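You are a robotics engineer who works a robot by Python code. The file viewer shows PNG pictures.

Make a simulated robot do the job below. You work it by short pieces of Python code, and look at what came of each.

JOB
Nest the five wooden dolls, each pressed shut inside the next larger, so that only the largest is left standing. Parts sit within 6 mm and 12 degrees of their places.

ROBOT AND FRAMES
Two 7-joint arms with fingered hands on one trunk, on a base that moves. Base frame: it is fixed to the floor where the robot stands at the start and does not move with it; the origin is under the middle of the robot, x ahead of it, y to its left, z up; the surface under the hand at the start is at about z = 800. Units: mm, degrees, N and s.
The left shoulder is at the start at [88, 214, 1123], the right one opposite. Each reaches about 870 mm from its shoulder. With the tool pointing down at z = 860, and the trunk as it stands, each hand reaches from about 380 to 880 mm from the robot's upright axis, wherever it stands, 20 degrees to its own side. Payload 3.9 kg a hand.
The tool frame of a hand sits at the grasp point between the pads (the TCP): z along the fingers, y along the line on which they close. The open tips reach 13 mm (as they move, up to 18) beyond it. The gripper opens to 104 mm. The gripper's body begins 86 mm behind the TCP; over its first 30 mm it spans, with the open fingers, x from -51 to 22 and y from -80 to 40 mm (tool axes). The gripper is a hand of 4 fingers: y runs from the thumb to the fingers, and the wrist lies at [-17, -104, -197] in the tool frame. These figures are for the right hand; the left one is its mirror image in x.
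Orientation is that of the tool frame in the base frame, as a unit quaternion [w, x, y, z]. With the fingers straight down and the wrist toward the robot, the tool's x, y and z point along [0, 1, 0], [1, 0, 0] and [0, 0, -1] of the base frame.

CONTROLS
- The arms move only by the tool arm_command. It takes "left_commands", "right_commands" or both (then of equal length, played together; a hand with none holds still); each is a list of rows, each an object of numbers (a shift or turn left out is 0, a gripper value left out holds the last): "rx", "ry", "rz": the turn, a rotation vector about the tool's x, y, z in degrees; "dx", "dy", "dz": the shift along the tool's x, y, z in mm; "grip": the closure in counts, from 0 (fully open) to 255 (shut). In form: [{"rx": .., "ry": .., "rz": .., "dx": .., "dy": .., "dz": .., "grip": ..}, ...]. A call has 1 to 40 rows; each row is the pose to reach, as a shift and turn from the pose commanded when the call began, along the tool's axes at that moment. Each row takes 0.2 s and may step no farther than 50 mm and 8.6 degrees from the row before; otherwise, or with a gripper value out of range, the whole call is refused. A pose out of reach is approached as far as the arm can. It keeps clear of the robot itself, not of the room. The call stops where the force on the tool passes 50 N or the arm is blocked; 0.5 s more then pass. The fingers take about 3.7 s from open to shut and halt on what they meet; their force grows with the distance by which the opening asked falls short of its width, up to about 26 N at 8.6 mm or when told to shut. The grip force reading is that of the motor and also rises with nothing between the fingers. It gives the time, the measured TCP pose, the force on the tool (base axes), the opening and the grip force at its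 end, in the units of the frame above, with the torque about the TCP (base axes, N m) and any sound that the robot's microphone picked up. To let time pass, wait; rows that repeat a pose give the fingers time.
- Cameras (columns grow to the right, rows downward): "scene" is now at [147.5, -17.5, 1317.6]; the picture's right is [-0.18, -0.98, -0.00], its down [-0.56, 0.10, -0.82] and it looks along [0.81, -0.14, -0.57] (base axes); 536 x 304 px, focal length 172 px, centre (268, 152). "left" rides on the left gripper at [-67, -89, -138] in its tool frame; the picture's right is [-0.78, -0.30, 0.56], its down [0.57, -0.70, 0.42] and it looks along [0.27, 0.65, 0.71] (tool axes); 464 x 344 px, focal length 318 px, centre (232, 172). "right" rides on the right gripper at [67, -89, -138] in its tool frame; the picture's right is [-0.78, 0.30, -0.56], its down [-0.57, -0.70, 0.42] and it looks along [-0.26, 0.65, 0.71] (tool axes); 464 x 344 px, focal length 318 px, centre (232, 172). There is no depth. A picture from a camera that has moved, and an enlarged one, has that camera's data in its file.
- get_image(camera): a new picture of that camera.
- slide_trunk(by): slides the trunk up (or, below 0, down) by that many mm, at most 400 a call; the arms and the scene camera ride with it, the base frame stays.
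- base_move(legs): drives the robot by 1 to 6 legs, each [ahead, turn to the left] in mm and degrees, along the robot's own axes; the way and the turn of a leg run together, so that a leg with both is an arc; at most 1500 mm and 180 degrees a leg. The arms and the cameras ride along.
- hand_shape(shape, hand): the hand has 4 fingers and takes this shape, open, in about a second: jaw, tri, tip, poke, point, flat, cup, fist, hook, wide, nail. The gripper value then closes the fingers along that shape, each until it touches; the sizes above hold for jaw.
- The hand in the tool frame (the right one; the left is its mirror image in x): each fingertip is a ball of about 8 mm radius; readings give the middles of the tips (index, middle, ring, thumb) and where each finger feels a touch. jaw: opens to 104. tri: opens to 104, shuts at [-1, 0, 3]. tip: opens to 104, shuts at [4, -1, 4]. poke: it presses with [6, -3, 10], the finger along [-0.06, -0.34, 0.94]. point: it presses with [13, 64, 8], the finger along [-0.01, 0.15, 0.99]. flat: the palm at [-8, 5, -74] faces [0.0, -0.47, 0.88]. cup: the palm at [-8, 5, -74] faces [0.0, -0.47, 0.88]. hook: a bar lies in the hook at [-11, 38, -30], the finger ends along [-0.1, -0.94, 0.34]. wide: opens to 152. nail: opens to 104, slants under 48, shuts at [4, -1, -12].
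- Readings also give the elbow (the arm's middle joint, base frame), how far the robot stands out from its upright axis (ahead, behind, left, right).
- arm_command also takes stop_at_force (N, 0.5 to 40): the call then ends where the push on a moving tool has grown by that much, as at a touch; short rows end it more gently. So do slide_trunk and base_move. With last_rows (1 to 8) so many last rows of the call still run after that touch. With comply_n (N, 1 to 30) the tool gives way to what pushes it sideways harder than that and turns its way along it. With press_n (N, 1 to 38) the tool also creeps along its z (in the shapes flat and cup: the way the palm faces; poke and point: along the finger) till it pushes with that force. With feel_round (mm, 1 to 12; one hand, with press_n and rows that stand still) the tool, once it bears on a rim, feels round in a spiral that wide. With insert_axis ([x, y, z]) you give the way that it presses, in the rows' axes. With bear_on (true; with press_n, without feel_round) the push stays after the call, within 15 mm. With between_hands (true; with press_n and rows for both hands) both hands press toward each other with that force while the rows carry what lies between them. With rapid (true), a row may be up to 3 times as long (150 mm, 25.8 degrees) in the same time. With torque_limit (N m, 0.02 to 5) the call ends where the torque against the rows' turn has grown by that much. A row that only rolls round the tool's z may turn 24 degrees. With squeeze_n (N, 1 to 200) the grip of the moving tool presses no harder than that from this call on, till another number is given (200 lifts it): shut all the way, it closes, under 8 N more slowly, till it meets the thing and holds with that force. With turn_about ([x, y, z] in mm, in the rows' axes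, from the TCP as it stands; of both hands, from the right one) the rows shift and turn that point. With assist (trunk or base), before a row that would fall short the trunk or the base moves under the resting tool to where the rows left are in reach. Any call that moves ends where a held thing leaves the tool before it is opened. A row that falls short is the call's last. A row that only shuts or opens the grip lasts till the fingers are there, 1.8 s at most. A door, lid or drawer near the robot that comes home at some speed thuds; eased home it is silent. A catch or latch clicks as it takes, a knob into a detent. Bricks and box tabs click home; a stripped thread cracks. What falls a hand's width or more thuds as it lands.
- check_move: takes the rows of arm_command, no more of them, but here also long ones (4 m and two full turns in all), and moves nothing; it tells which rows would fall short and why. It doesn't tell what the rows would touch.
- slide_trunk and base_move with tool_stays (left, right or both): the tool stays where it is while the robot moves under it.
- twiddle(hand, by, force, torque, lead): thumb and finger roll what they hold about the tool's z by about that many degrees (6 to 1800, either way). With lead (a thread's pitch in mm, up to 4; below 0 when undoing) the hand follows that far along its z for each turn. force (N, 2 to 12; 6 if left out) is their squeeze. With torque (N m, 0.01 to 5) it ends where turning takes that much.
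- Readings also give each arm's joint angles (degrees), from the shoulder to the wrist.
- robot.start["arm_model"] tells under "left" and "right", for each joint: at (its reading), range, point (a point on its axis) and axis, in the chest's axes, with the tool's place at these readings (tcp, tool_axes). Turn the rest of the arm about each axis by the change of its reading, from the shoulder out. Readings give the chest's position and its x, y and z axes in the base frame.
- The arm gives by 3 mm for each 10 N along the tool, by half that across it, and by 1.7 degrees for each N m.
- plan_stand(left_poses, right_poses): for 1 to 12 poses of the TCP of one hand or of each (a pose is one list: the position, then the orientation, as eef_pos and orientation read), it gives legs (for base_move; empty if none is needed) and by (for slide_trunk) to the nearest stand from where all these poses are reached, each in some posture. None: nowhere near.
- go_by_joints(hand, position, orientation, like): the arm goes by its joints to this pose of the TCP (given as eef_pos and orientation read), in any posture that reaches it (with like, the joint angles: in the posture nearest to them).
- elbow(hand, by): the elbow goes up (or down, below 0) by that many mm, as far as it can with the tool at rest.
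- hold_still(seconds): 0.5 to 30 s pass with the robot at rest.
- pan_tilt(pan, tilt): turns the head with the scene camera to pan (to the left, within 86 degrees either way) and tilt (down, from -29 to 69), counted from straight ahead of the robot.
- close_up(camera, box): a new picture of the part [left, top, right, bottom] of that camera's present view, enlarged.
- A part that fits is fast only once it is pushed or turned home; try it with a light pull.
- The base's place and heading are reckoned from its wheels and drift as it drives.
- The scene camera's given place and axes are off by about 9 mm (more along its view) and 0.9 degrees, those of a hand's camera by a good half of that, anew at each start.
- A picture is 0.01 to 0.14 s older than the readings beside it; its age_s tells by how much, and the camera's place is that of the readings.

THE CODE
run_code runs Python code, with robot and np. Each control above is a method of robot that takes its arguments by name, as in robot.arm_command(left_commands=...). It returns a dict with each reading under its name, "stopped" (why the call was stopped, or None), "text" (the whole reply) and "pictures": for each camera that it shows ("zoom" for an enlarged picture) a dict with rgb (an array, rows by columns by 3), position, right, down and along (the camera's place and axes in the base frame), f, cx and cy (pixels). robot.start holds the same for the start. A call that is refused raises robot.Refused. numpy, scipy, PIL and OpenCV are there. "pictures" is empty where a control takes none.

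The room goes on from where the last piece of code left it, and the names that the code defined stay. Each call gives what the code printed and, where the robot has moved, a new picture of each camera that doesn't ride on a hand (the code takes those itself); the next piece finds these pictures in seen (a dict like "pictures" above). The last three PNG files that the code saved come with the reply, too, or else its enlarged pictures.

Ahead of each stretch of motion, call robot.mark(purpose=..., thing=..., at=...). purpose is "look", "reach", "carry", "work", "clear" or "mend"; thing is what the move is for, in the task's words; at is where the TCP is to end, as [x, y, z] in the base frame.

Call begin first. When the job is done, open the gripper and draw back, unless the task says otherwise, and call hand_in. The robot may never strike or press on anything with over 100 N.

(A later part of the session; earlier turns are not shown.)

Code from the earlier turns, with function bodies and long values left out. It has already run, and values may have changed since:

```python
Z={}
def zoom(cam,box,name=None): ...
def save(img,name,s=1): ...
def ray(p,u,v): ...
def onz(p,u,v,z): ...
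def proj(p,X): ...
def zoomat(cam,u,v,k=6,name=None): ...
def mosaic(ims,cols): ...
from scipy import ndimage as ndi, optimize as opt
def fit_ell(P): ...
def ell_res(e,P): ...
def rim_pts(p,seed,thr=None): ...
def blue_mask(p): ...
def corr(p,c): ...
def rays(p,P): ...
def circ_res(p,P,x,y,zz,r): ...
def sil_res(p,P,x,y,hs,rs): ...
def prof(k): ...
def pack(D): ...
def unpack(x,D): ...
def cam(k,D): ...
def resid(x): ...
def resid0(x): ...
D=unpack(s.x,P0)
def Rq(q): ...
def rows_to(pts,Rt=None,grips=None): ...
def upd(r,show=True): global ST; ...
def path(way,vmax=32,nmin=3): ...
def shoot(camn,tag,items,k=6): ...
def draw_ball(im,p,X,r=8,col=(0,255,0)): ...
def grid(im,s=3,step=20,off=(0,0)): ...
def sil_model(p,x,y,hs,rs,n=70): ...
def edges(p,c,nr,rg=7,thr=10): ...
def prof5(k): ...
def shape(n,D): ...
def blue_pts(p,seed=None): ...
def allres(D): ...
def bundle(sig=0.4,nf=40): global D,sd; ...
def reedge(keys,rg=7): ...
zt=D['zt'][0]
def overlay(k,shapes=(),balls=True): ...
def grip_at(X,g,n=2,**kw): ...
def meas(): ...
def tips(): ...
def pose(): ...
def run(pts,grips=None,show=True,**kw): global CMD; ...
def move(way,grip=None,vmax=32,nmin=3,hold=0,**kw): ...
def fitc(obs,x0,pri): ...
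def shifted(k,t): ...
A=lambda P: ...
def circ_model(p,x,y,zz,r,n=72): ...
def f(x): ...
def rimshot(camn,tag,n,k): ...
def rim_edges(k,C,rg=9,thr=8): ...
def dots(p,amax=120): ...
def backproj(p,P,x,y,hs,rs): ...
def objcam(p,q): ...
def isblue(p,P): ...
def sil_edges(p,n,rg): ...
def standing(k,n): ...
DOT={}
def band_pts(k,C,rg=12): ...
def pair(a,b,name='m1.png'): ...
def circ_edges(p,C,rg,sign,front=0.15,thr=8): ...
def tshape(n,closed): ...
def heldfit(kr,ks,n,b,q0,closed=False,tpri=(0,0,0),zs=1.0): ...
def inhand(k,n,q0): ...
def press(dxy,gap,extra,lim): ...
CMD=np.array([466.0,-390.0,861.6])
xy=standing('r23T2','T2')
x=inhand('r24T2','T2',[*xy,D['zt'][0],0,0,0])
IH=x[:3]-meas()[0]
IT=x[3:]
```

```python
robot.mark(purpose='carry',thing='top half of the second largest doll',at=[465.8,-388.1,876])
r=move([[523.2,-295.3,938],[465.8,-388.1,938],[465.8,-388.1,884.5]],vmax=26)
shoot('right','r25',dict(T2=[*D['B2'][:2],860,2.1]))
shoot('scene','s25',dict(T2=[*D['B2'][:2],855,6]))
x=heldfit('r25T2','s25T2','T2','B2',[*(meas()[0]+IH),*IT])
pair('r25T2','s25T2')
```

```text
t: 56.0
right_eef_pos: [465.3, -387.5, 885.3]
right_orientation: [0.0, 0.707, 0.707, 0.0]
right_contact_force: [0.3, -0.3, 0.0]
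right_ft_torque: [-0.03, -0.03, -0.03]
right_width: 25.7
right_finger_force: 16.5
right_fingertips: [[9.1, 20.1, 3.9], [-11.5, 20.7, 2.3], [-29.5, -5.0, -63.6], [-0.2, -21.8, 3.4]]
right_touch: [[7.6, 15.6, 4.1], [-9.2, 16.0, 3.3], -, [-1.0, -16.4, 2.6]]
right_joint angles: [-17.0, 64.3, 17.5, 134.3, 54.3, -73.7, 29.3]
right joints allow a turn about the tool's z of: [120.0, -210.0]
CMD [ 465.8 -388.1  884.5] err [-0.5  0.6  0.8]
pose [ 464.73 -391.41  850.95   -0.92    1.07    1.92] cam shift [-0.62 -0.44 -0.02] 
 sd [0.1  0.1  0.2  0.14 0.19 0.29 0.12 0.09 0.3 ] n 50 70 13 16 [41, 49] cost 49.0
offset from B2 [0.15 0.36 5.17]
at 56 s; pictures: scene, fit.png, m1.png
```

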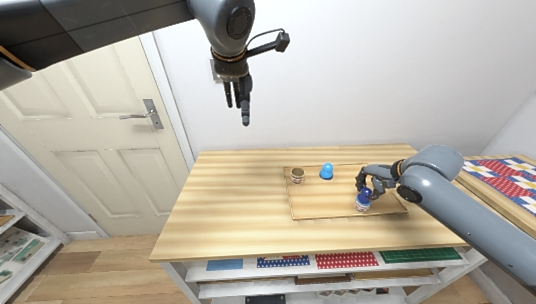

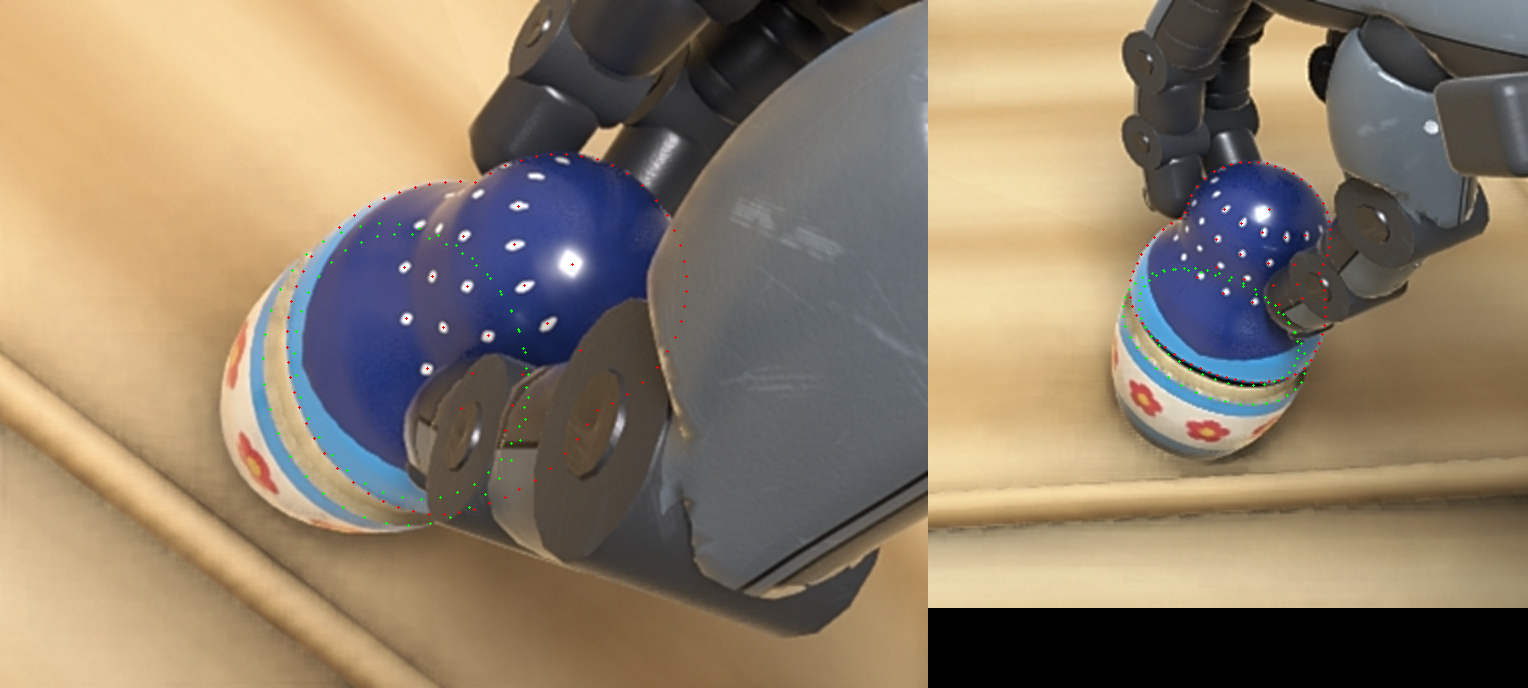

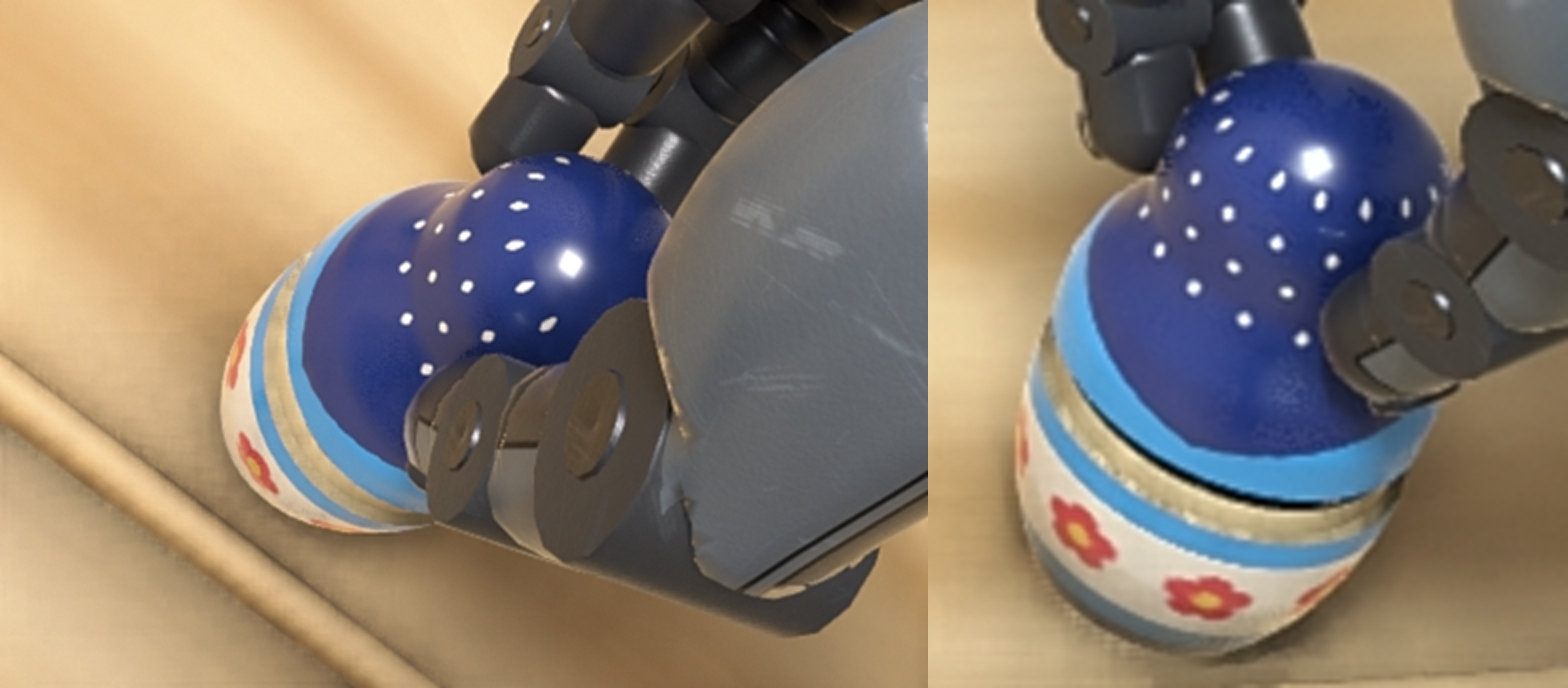

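```python
robot.mark(purpose='work',thing='press the second largest doll shut',at=[465.6,-388.4,875])
r=press([-.2,-.3],5.2,9,20)
shoot('right','r26',dict(T2=[*D['B2'][:2],852,2.1]))
shoot('scene','s26',dict(T2=[*D['B2'][:2],848,6]))
pair('r26T2','s26T2')
```

```text
t: 58.6
right_eef_pos: [465.6, -387.3, 873.3]
right_orientation: [0.004, 0.707, 0.707, 0.001]
right_contact_force: [0.1, -1.2, 10.6]
right_mean force: [-0.49, 0.06, 10.61]
right_ft_torque: [0.0, -0.01, 0.02]
right_width: 25.9
right_finger_force: 16.6
right_fingertips: [[8.2, 18.7, 3.9], [-11.5, 20.7, 2.3], [-29.5, -5.0, -63.6], [-0.2, -22.3, 1.7]]
right_touch: [[7.0, 14.3, 4.1], [-8.8, 16.2, 4.1], -, [-1.3, -16.9, 2.7]]
right_joint angles: [-17.6, 63.5, 15.8, 133.9, 52.2, -71.9, 29.1]
right joints allow a turn about the tool's z of: [120.0, -210.0]
heard: snap
CMD [ 465.6 -388.4  866.1] err [0.  1.1 7.2]
at 59 s; pictures: scene, m1.png
```

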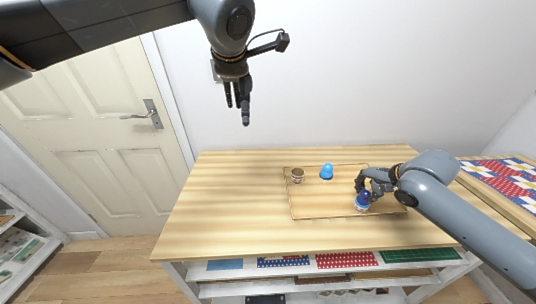

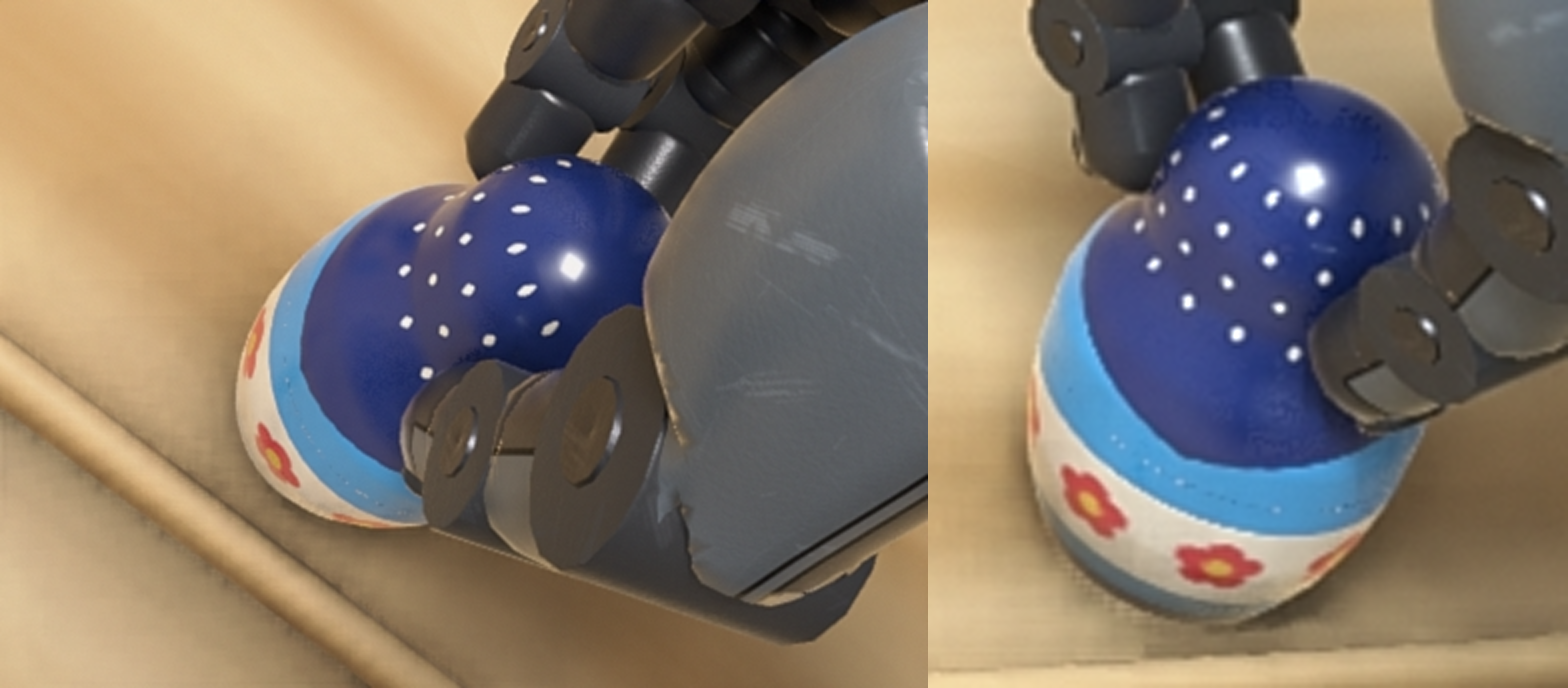

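```python
robot.mark(purpose='carry',thing='second largest doll',at=[640.5,-214.7,878])
r=move([[465.6,-388.4,935],[640.5,-214.7,950],[640.5,-214.7,928]],vmax=28)
shoot('right','r27',dict(T2=[*D['B1'][:2],882,1.9]))
shoot('scene','s27',dict(T2=[*D['B1'][:2],880,6]))
x=heldfit('r27T2','s27T2','T2','B1',[*(meas()[0]+IH+[0,0,.8]),*IT],True)
pair('r27T2','s27T2')
```

```text
t: 62.6
right_eef_pos: [639.8, -214.8, 928.7]
right_orientation: [-0.001, 0.707, 0.707, 0.0]
right_contact_force: [0.8, -1.2, -0.5]
right_ft_torque: [-0.01, 0.0, 0.01]
right_width: 26.0
right_finger_force: 16.1
right_fingertips: [[8.2, 18.7, 3.9], [-11.5, 20.7, 2.3], [-29.5, -5.0, -63.6], [-0.3, -22.0, 2.8]]
right_touch: [[6.2, 14.0, 4.2], [-9.1, 16.0, 3.5], -, [-0.9, -16.0, 2.9]]
right_joint angles: [45.0, 56.0, -34.3, 109.2, 46.2, -82.3, 48.3]
right joints allow a turn about the tool's z of: [150.0, -130.0]
CMD [ 640.5 -214.7  928. ] err [-0.7 -0.1  0.7]
pose [ 639.16 -216.97  895.4    -1.08    1.04    2.28] cam shift [ 0.75  1.46 -0.12] 
 sd [0.13 0.08 0.2  0.13 0.19 0.35 0.08 0.06 0.25] n 46 66 13 26 [42, 40, 64] cost 56.5
offset from B1 [-0.01  0.99 41.39]
at 63 s; pictures: scene, fit.png, m1.png
```

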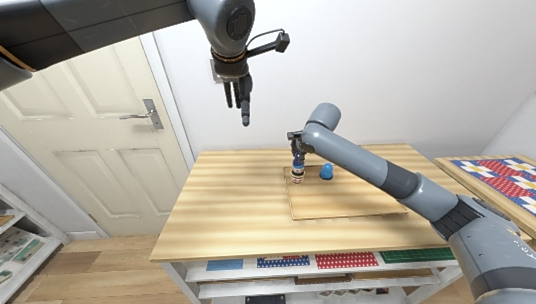

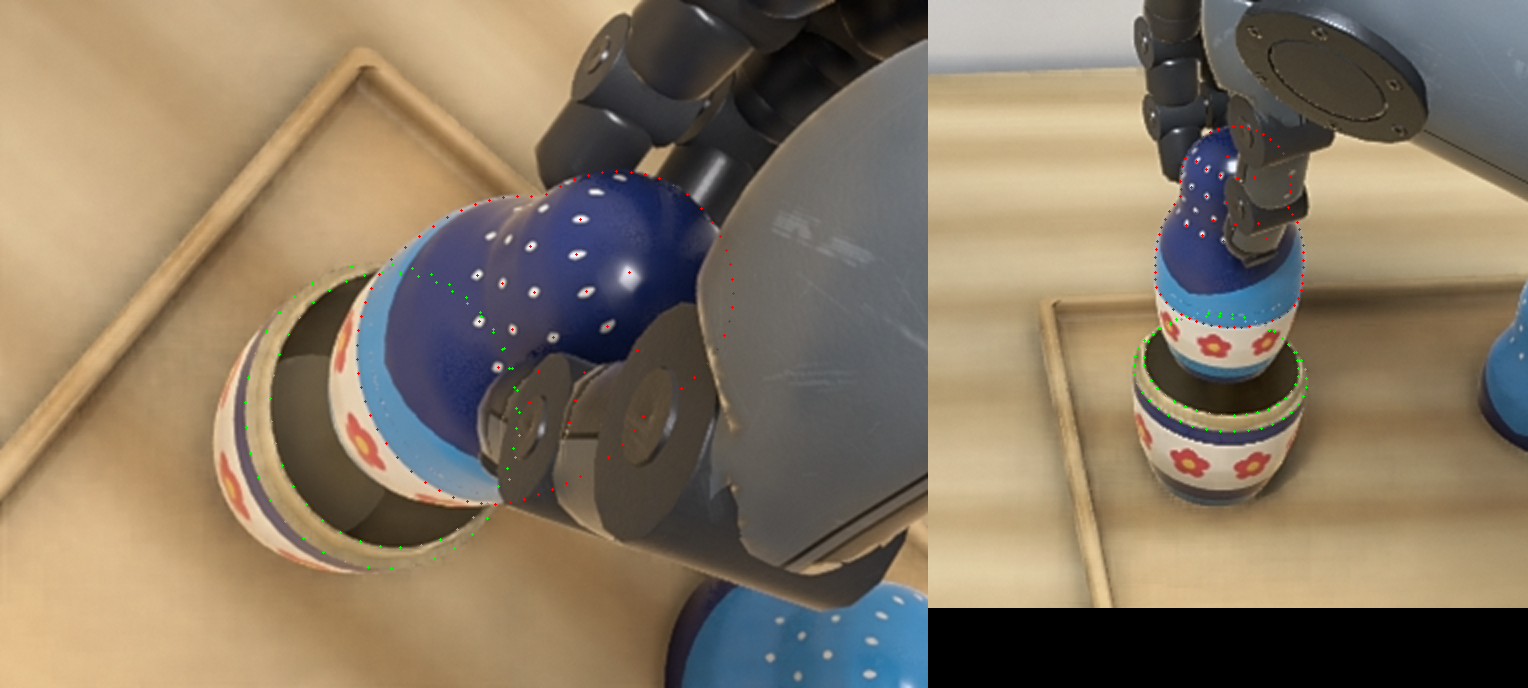

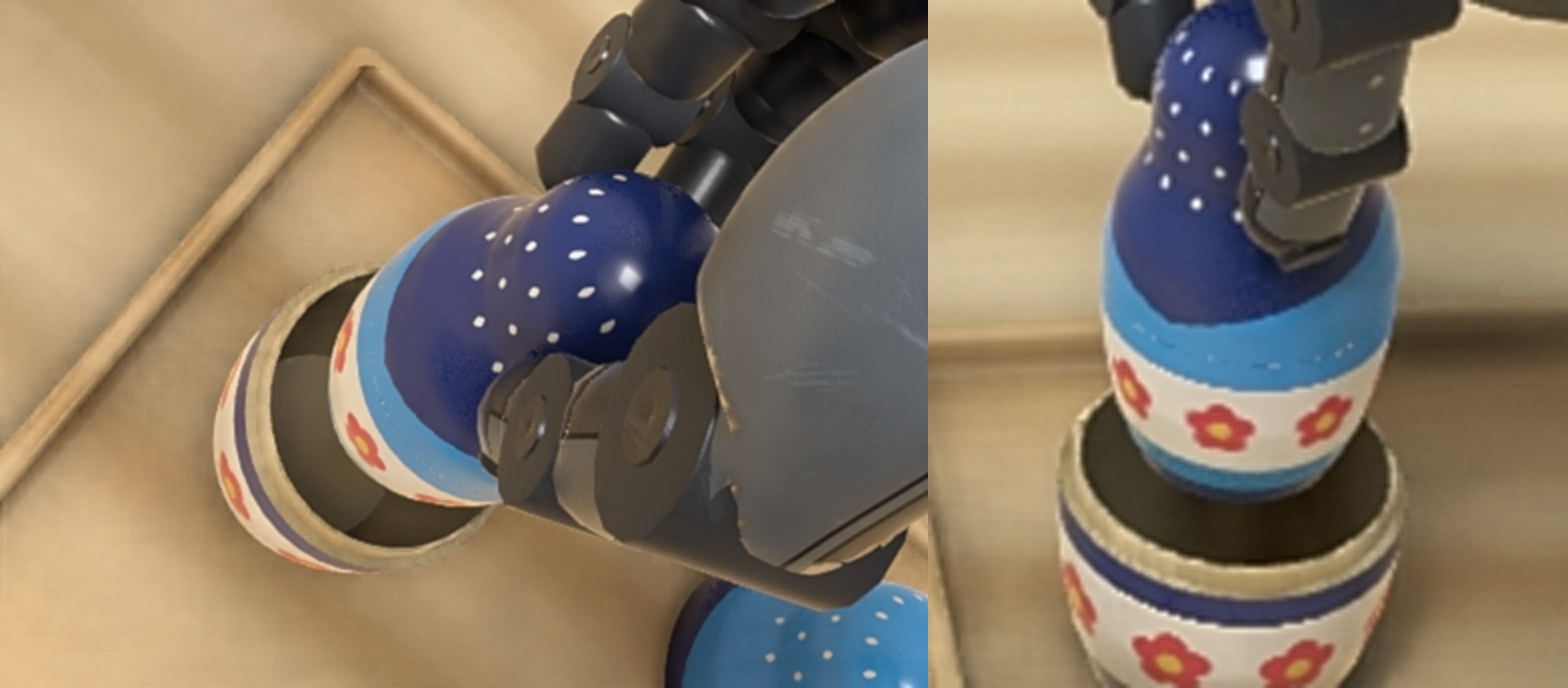

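```python
c0=CMD+[.4,-.6,0]
r=move([c0+[0,0,-12],c0+[0,0,-51.2]],vmax=8,stop_at_force=3)
if r['stopped']: CMD=np.r_[c0[:2],CMD[2]]
if meas()[0][2]<880:
    robot.mark(purpose='clear',thing='second largest doll',at=[640.9,-215.3,925])
    r=run([CMD],[105])
shoot('right','r28',dict(T2=[*D['B1'][:3],1.9]))
shoot('scene','s28',dict(T2=[*D['B1'][:3],6]))
pair('r28T2','s28T2')
```

```text
t: 65.2
right_eef_pos: [640.0, -213.7, 879.1]
right_orientation: [-0.001, 0.707, 0.707, 0.0]
right_contact_force: [-0.3, -0.3, 1.1]
right_ft_torque: [0.01, -0.01, 0.0]
right_width: 26.0
right_finger_force: 16.5
right_fingertips: [[8.2, 18.7, 3.9], [-11.5, 20.7, 2.3], [-29.5, -5.0, -63.6], [-0.3, -22.0, 2.8]]
right_touch: [[6.2, 13.1, 4.2], [-8.9, 15.4, 3.8], -, [-0.9, -15.8, 3.0]]
right_joint angles: [40.4, 54.7, -36.8, 108.1, 41.3, -77.2, 49.0]
right joints allow a turn about the tool's z of: [150.0, -140.0]
CMD [ 640.9 -215.3  876.8] err [-0.9  1.6  2.3]
t: 66.9
right_eef_pos: [641.2, -216.1, 877.9]
right_orientation: [-0.001, 0.707, 0.707, 0.0]
right_contact_force: [-0.2, 0.4, -0.1]
right_mean force: [-0.14, 0.01, 0.43]
right_ft_torque: [-0.03, 0.0, 0.0]
right_width: 60.2
right_finger_force: 0.1
right_fingertips: [[9.8, 38.3, 4.7], [-11.2, 38.6, 4.1], [-29.9, -7.2, -54.3], [0.0, -38.9, 3.3]]
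right_joint angles: [40.4, 54.7, -36.9, 108.1, 41.4, -77.2, 49.0]
right joints allow a turn about the tool's z of: [150.0, -140.0]
CMD [ 640.9 -215.3  876.8] err [ 0.3 -0.8  1.1]
at 67 s; pictures: scene, m1.png
```

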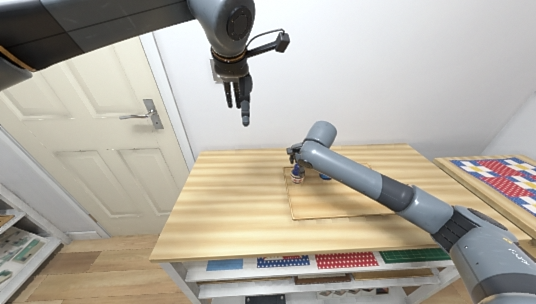

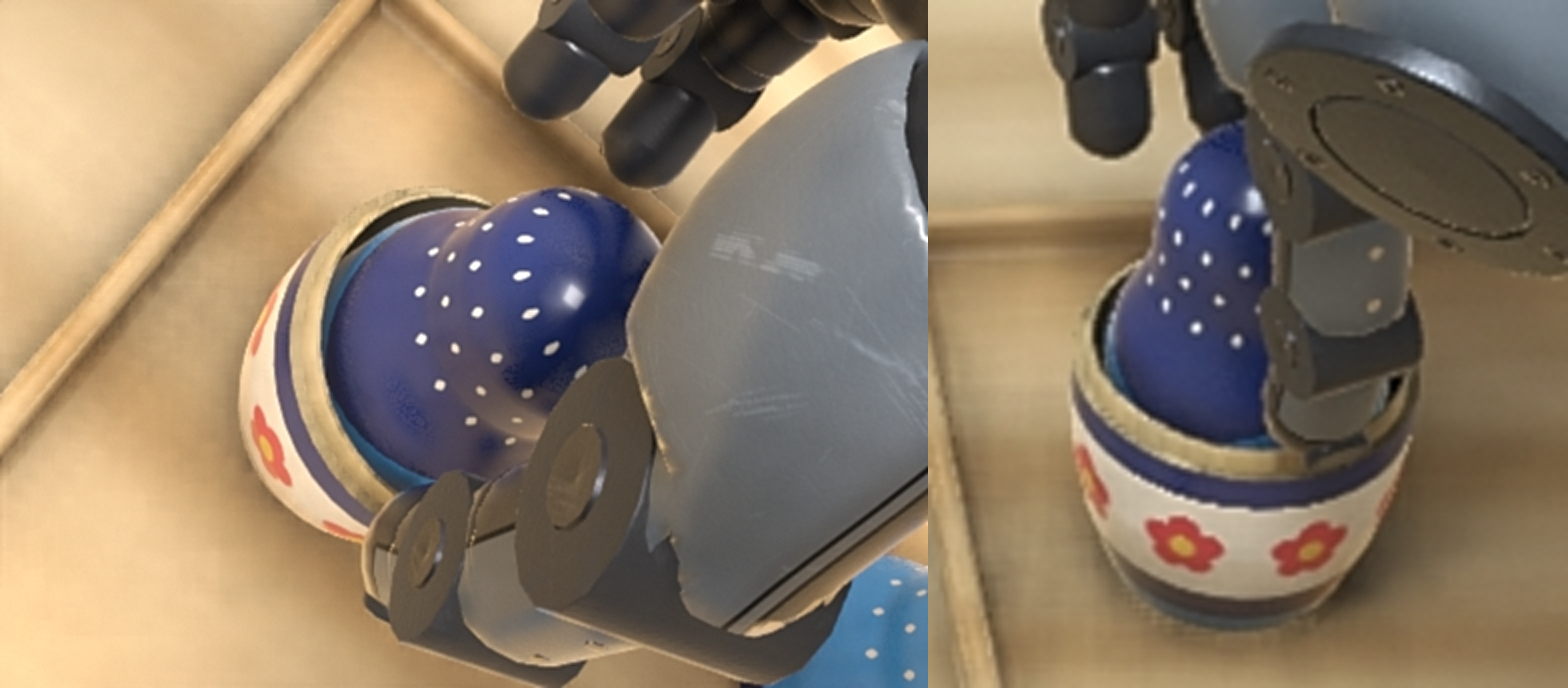

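```python
robot.mark(purpose='reach',thing='top half of the largest doll',at=[644.0,-348.3,846.5])
r=move([[640.9,-215.3,928],[644.0,-348.3,918],[644.0,-348.3,846.5]],vmax=28)
shoot('right','r29',dict(T1=[*D['T1'][:2],zt+30,1.9]))
shoot('scene','s29',dict(T1=[*D['T1'][:2],zt+30,6],B1=[*D['B1'][:3],6]))
xy=standing('r29T1','T1');print(xy, xy-meas()[0][:2],len(DOT['T1']))
pair('r29T1','s29B1'); save(Z['r29FF']['rgb'],'r.png',2)
```

```text
t: 69.8
right_eef_pos: [644.0, -348.3, 846.6]
right_orientation: [-0.001, 0.707, 0.707, 0.0]
right_contact_force: [-0.2, 0.0, 0.1]
right_ft_torque: [-0.02, -0.01, 0.02]
right_width: 60.4
right_finger_force: 0.0
right_fingertips: [[9.8, 38.3, 4.7], [-11.2, 38.6, 4.1], [-29.9, -7.2, -54.3], [-0.1, -40.3, 2.9]]
right_joint angles: [29.3, 63.6, -27.2, 101.2, 49.9, -65.1, 34.0]
right joints allow a turn about the tool's z of: [150.0, -100.0]
CMD [ 644.  -348.3  846.5] err [0.  0.  0.1]
[ 643.59 -350.48] [-0.41 -2.18] 21
at 70 s; pictures: scene, m1.png, r.png
```

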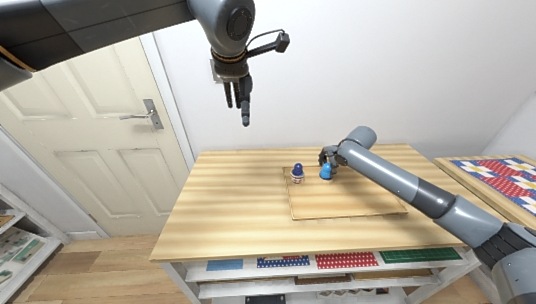

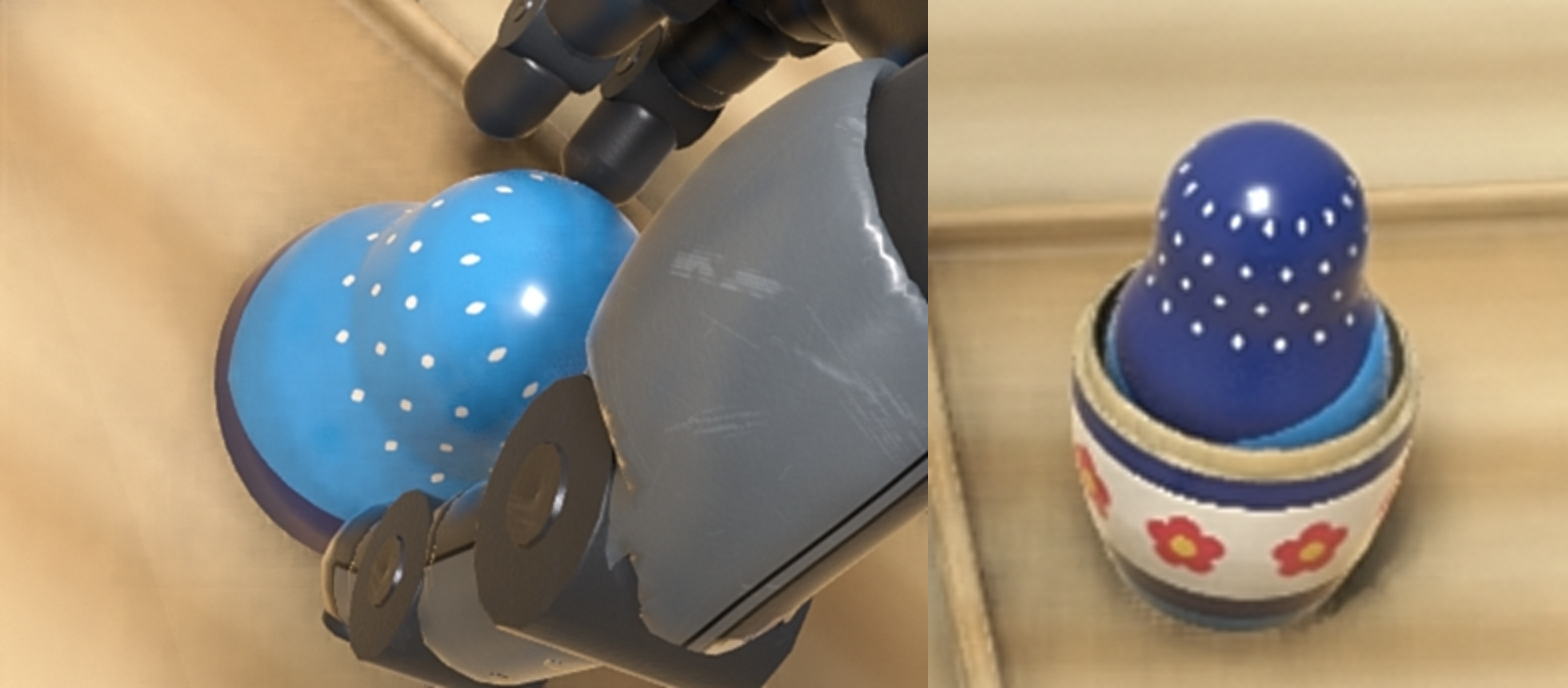

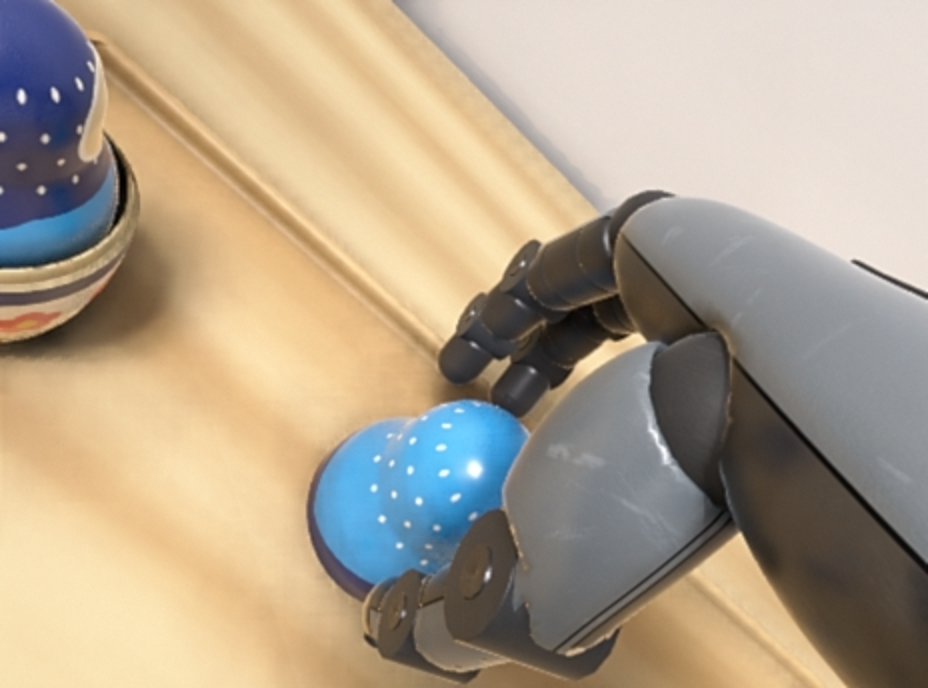

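```python
r=run([CMD],[255],squeeze_n=16)
shoot('right','r30',dict(T1=[*D['T1'][:2],zt+30,1.9]))
x=inhand('r30T1','T1',[*xy,D['zt'][0],0,0,0]); save(Z['r30T1']['rgb'],'m1.png',2); IH=x[:3]-meas()[0]; IT=x[3:]
for k in ('s0B1','s29B1'):
    C=D['B1']+[0,0,-4.2,3.12]; P=circ_edges(cam(k,D),C,3,-1)
    print(k,opt.least_squares(lambda x:circ_res(cam(k,D),P,*x,*C[2:])/.3,C[:2],loss='cauchy').x)
```

```text
t: 71.7
right_eef_pos: [643.8, -348.2, 846.9]
right_orientation: [-0.001, 0.707, 0.707, 0.0]
right_contact_force: [0.5, -0.7, 0.2]
right_mean force: [-0.01, 0.0, 0.0]
right_ft_torque: [0.0, -0.04, 0.0]
right_width: 34.4
right_finger_force: 12.4
right_fingertips: [[8.2, 22.4, 3.9], [-10.9, 23.9, 4.4], [-30.6, -7.0, -58.9], [0.6, -27.0, 1.8]]
right_touch: [[6.8, 17.4, 4.0], [-9.6, 18.0, 3.4], -, [-0.8, -21.1, 2.9]]
right_joint angles: [29.3, 63.6, -27.2, 101.3, 49.9, -65.1, 34.0]
right joints allow a turn about the tool's z of: [150.0, -100.0]
CMD [ 644.  -348.3  846.5] err [-0.2  0.1  0.4]
in hand [ -0.4   -2.59 -40.6 ] tilt [0.28 0.22 1.06] 17 20 14.8
s0B1 [ 639.13 -217.98]
s29B1 [ 639.2  -217.93]
at 72 s; pictures: scene, m1.png
```

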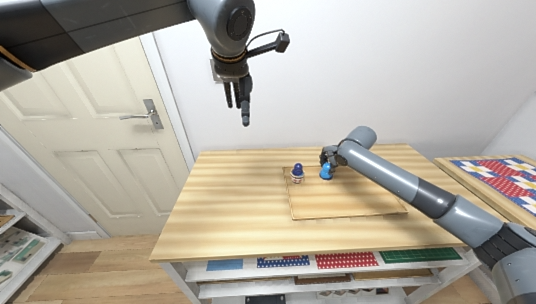

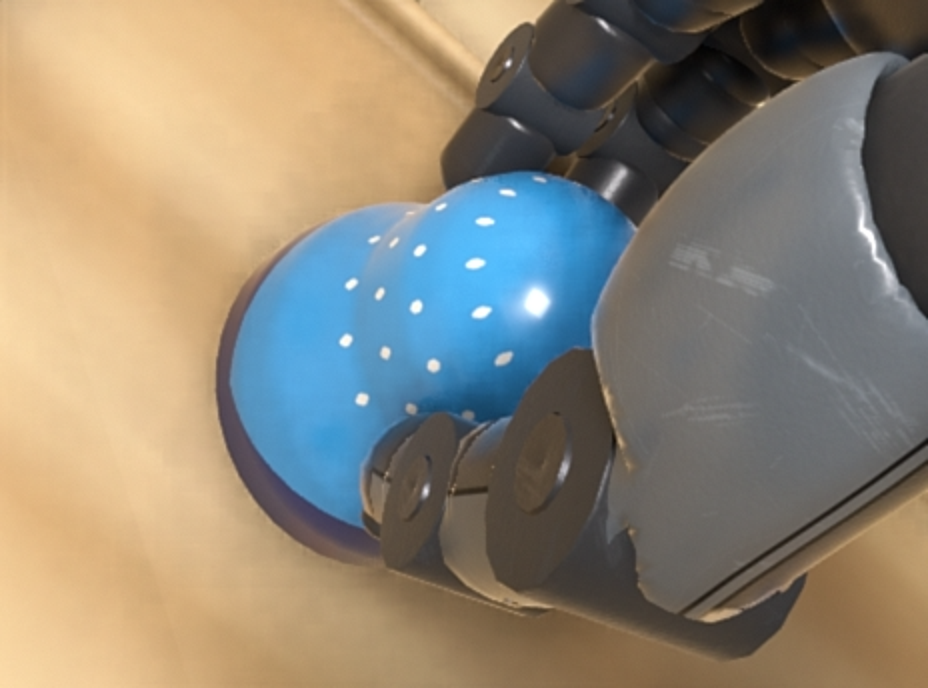

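```python
robot.mark(purpose='carry',thing='top half of the largest doll',at=[640,-215.9,890])
r=move([[644,-348.3,966],[640,-215.9,966],[640,-215.9,899]],vmax=26)
shoot('right','r31',dict(T1=[*D['B1'][:2],870,1.8]))
shoot('scene','s31',dict(T1=[*D['B1'][:2],868,6]))
x=heldfit('r31T1','s31T1','T1','B1',[*(meas()[0]+IH),*IT])
pair('r31T1','s31T1')
```

```text
t: 75.5
right_eef_pos: [640.7, -216.0, 899.0]
right_orientation: [-0.001, 0.707, 0.707, 0.0]
right_contact_force: [-0.1, -0.7, 0.6]
right_ft_torque: [-0.01, -0.01, -0.01]
right_width: 33.6
right_finger_force: 16.1
right_fingertips: [[8.2, 22.4, 3.9], [-10.9, 23.9, 4.4], [-30.0, -5.4, -64.7], [0.1, -26.7, 3.0]]
right_touch: [[7.1, 16.9, 4.1], [-10.2, 19.1, 4.5], -, [-2.0, -20.8, 2.8]]
right_joint angles: [42.7, 56.5, -36.7, 109.0, 44.2, -78.6, 49.3]
right joints allow a turn about the tool's z of: [150.0, -140.0]
CMD [ 640.  -215.9  899. ] err [ 0.7 -0.1  0. ]
pose [ 638.68 -218.03  858.05    1.07    0.42    1.66] cam shift [ 0.97  1.17 -0.73] 
 sd [0.14 0.07 0.23 0.11 0.14 0.24 0.1  0.07 0.26] n 50 66 16 19 [34, 49] cost 61.4
offset from B1 [-0.48 -0.08  4.03]
at 76 s; pictures: scene, fit.png, m1.png
```

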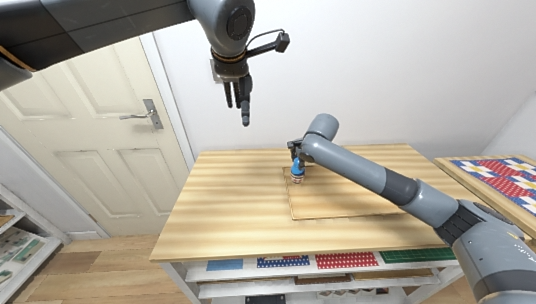

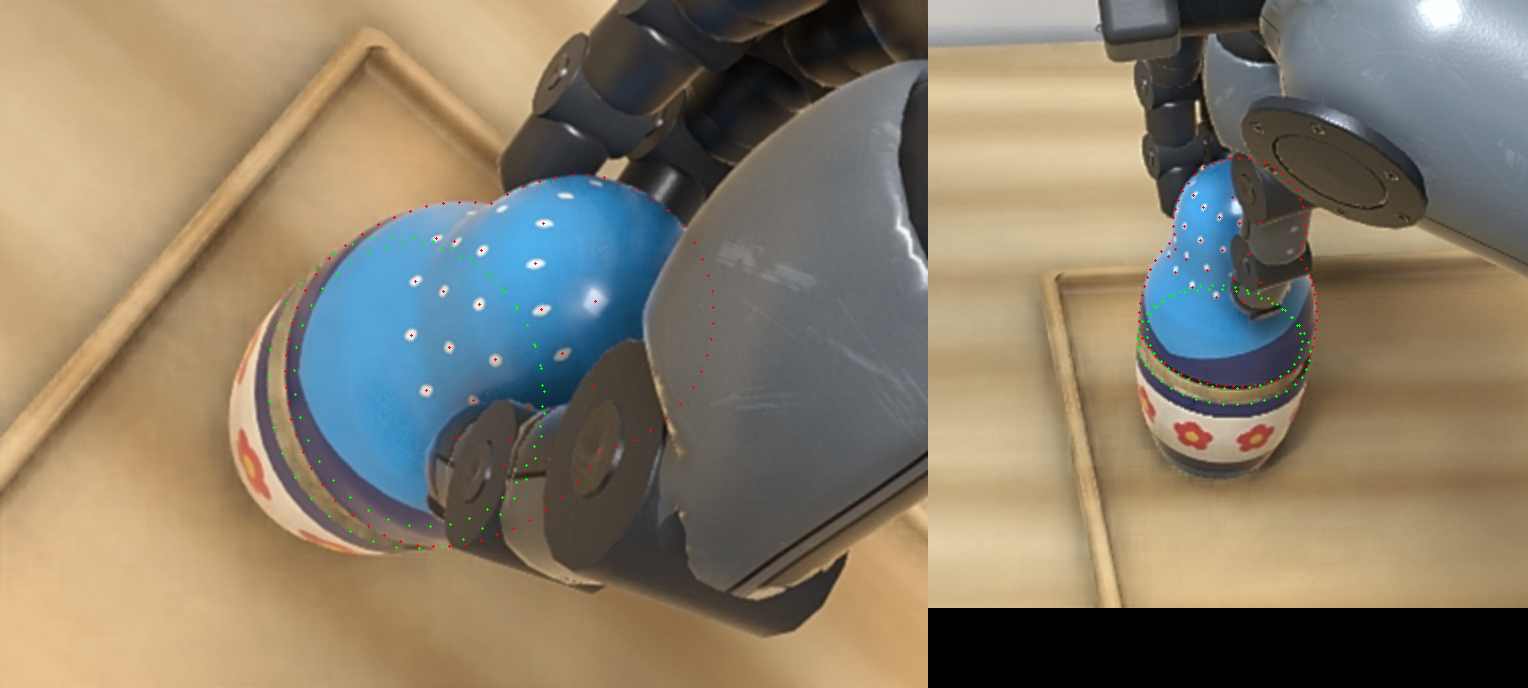

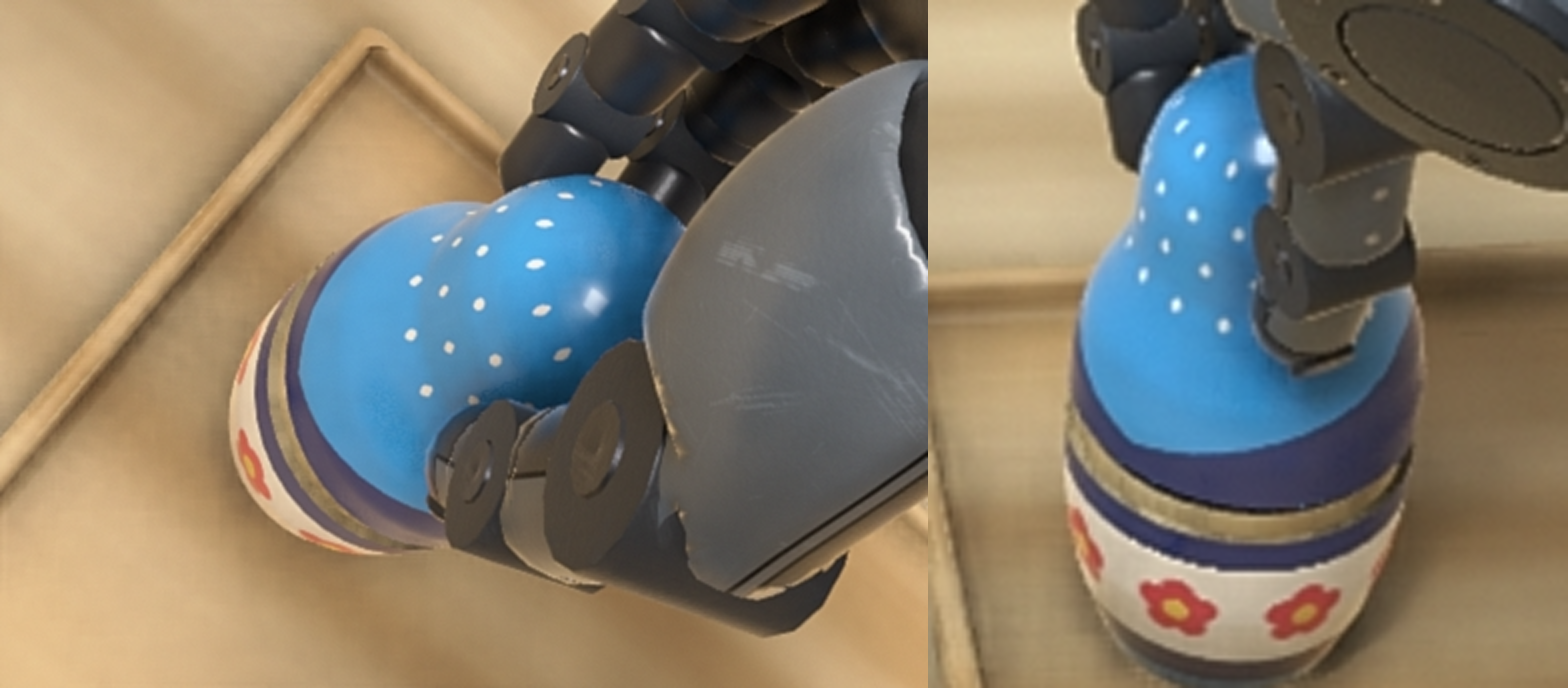

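```python
robot.mark(purpose='work',thing='press the largest doll shut',at=[640.4,-215.9,890])
r=press([.4,0],4.0,9.5,20)
shoot('right','r32',dict(T1=[*D['B1'][:2],862,1.8]))
shoot('scene','s32',dict(T1=[*D['B1'][:2],860,6]))
pair('r32T1','s32T1')
```

```text
t: 78.1
right_eef_pos: [641.2, -215.0, 888.5]
right_orientation: [0.003, 0.707, 0.707, 0.002]
right_contact_force: [-0.1, -0.6, 11.2]
right_mean force: [0.4, 0.0, 11.41]
right_ft_torque: [-0.02, 0.0, 0.04]
right_width: 34.1
right_finger_force: 15.9
right_fingertips: [[8.2, 22.4, 3.9], [-10.9, 24.4, 3.1], [-30.0, -5.4, -64.7], [-0.2, -27.7, 2.3]]
right_touch: [[6.7, 17.5, 4.3], [-9.7, 18.9, 4.0], -, [-1.5, -21.4, 2.2]]
right_joint angles: [41.7, 56.0, -37.3, 108.6, 42.7, -77.1, 49.5]
right joints allow a turn about the tool's z of: [150.0, -140.0]
heard: snap
CMD [ 640.4 -215.9  881.3] err [0.8 0.9 7.2]
at 78 s; pictures: scene, m1.png
```

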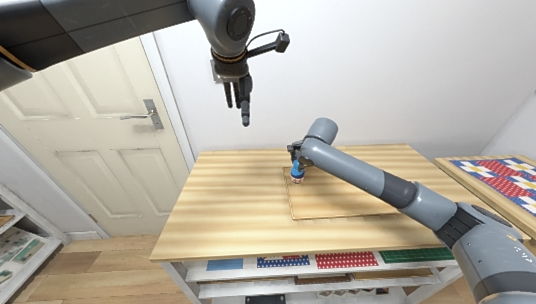

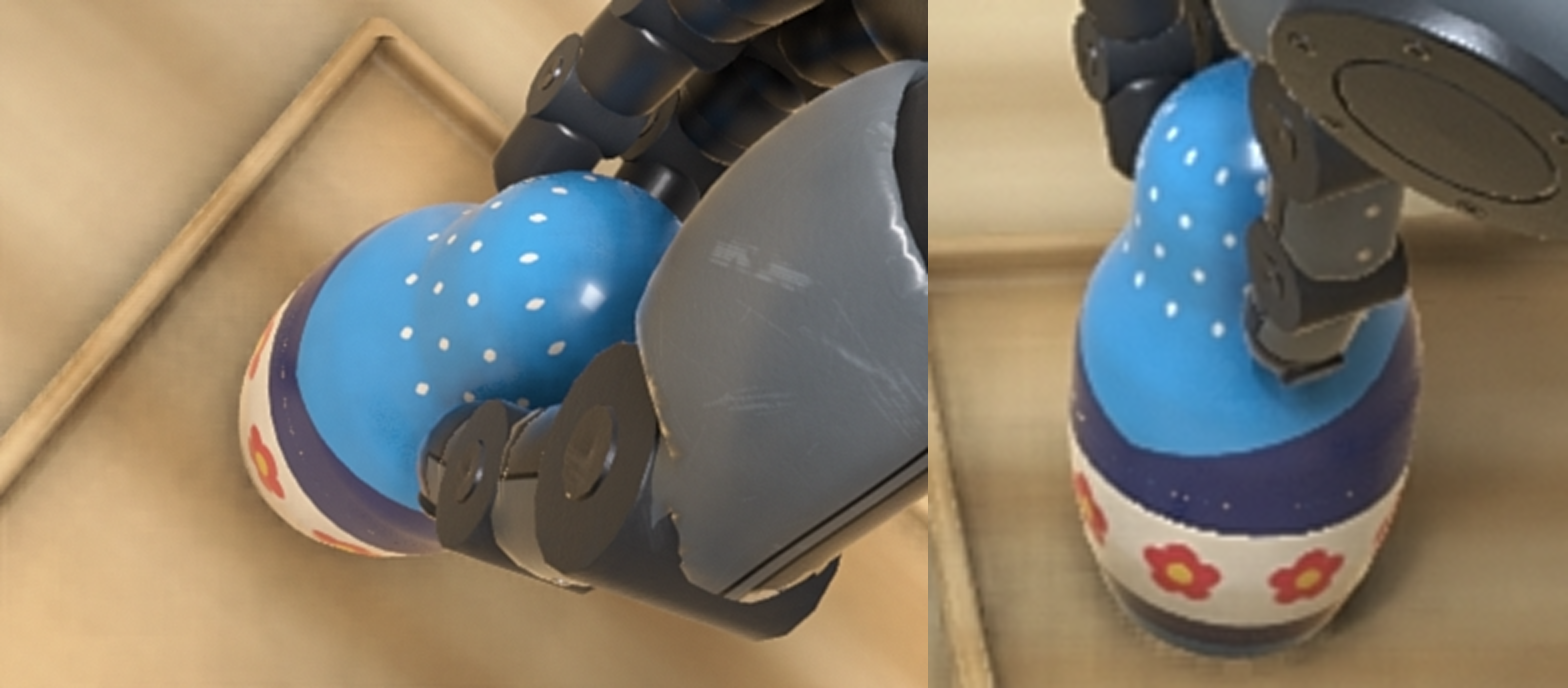

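```python
robot.mark(purpose='work',thing='check the largest doll with a light pull',at=[640.4,-215.9,895])
r=move([[640.4,-215.9,895]],vmax=6,hold=2)
shoot('right','r33',dict(T1=[*D['B1'][:2],862,1.8]))
shoot('scene','s33',dict(T1=[*D['B1'][:2],860,6]))
pair('r33T1','s33T1')
```

```text
t: 79.4
right_eef_pos: [641.1, -215.0, 896.0]
right_orientation: [0.0, 0.707, 0.707, 0.001]
right_contact_force: [-0.1, 1.1, 0.2]
right_mean force: [0.11, 0.39, -0.53]
right_ft_torque: [0.02, 0.01, 0.01]
right_width: 33.8
right_finger_force: 15.8
right_fingertips: [[8.2, 22.4, 3.9], [-10.8, 24.1, 4.2], [-30.0, -5.4, -64.7], [1.3, -26.9, 1.7]]
right_touch: [[7.2, 17.2, 3.8], [-10.1, 19.5, 3.9], -, [-1.5, -21.0, 2.9]]
right_joint angles: [42.4, 56.2, -36.8, 108.9, 43.8, -78.4, 49.3]
right joints allow a turn about the tool's z of: [150.0, -140.0]
CMD [ 640.4 -215.9  895. ] err [0.7 0.9 1. ]
at 79 s; pictures: scene, m1.png
```

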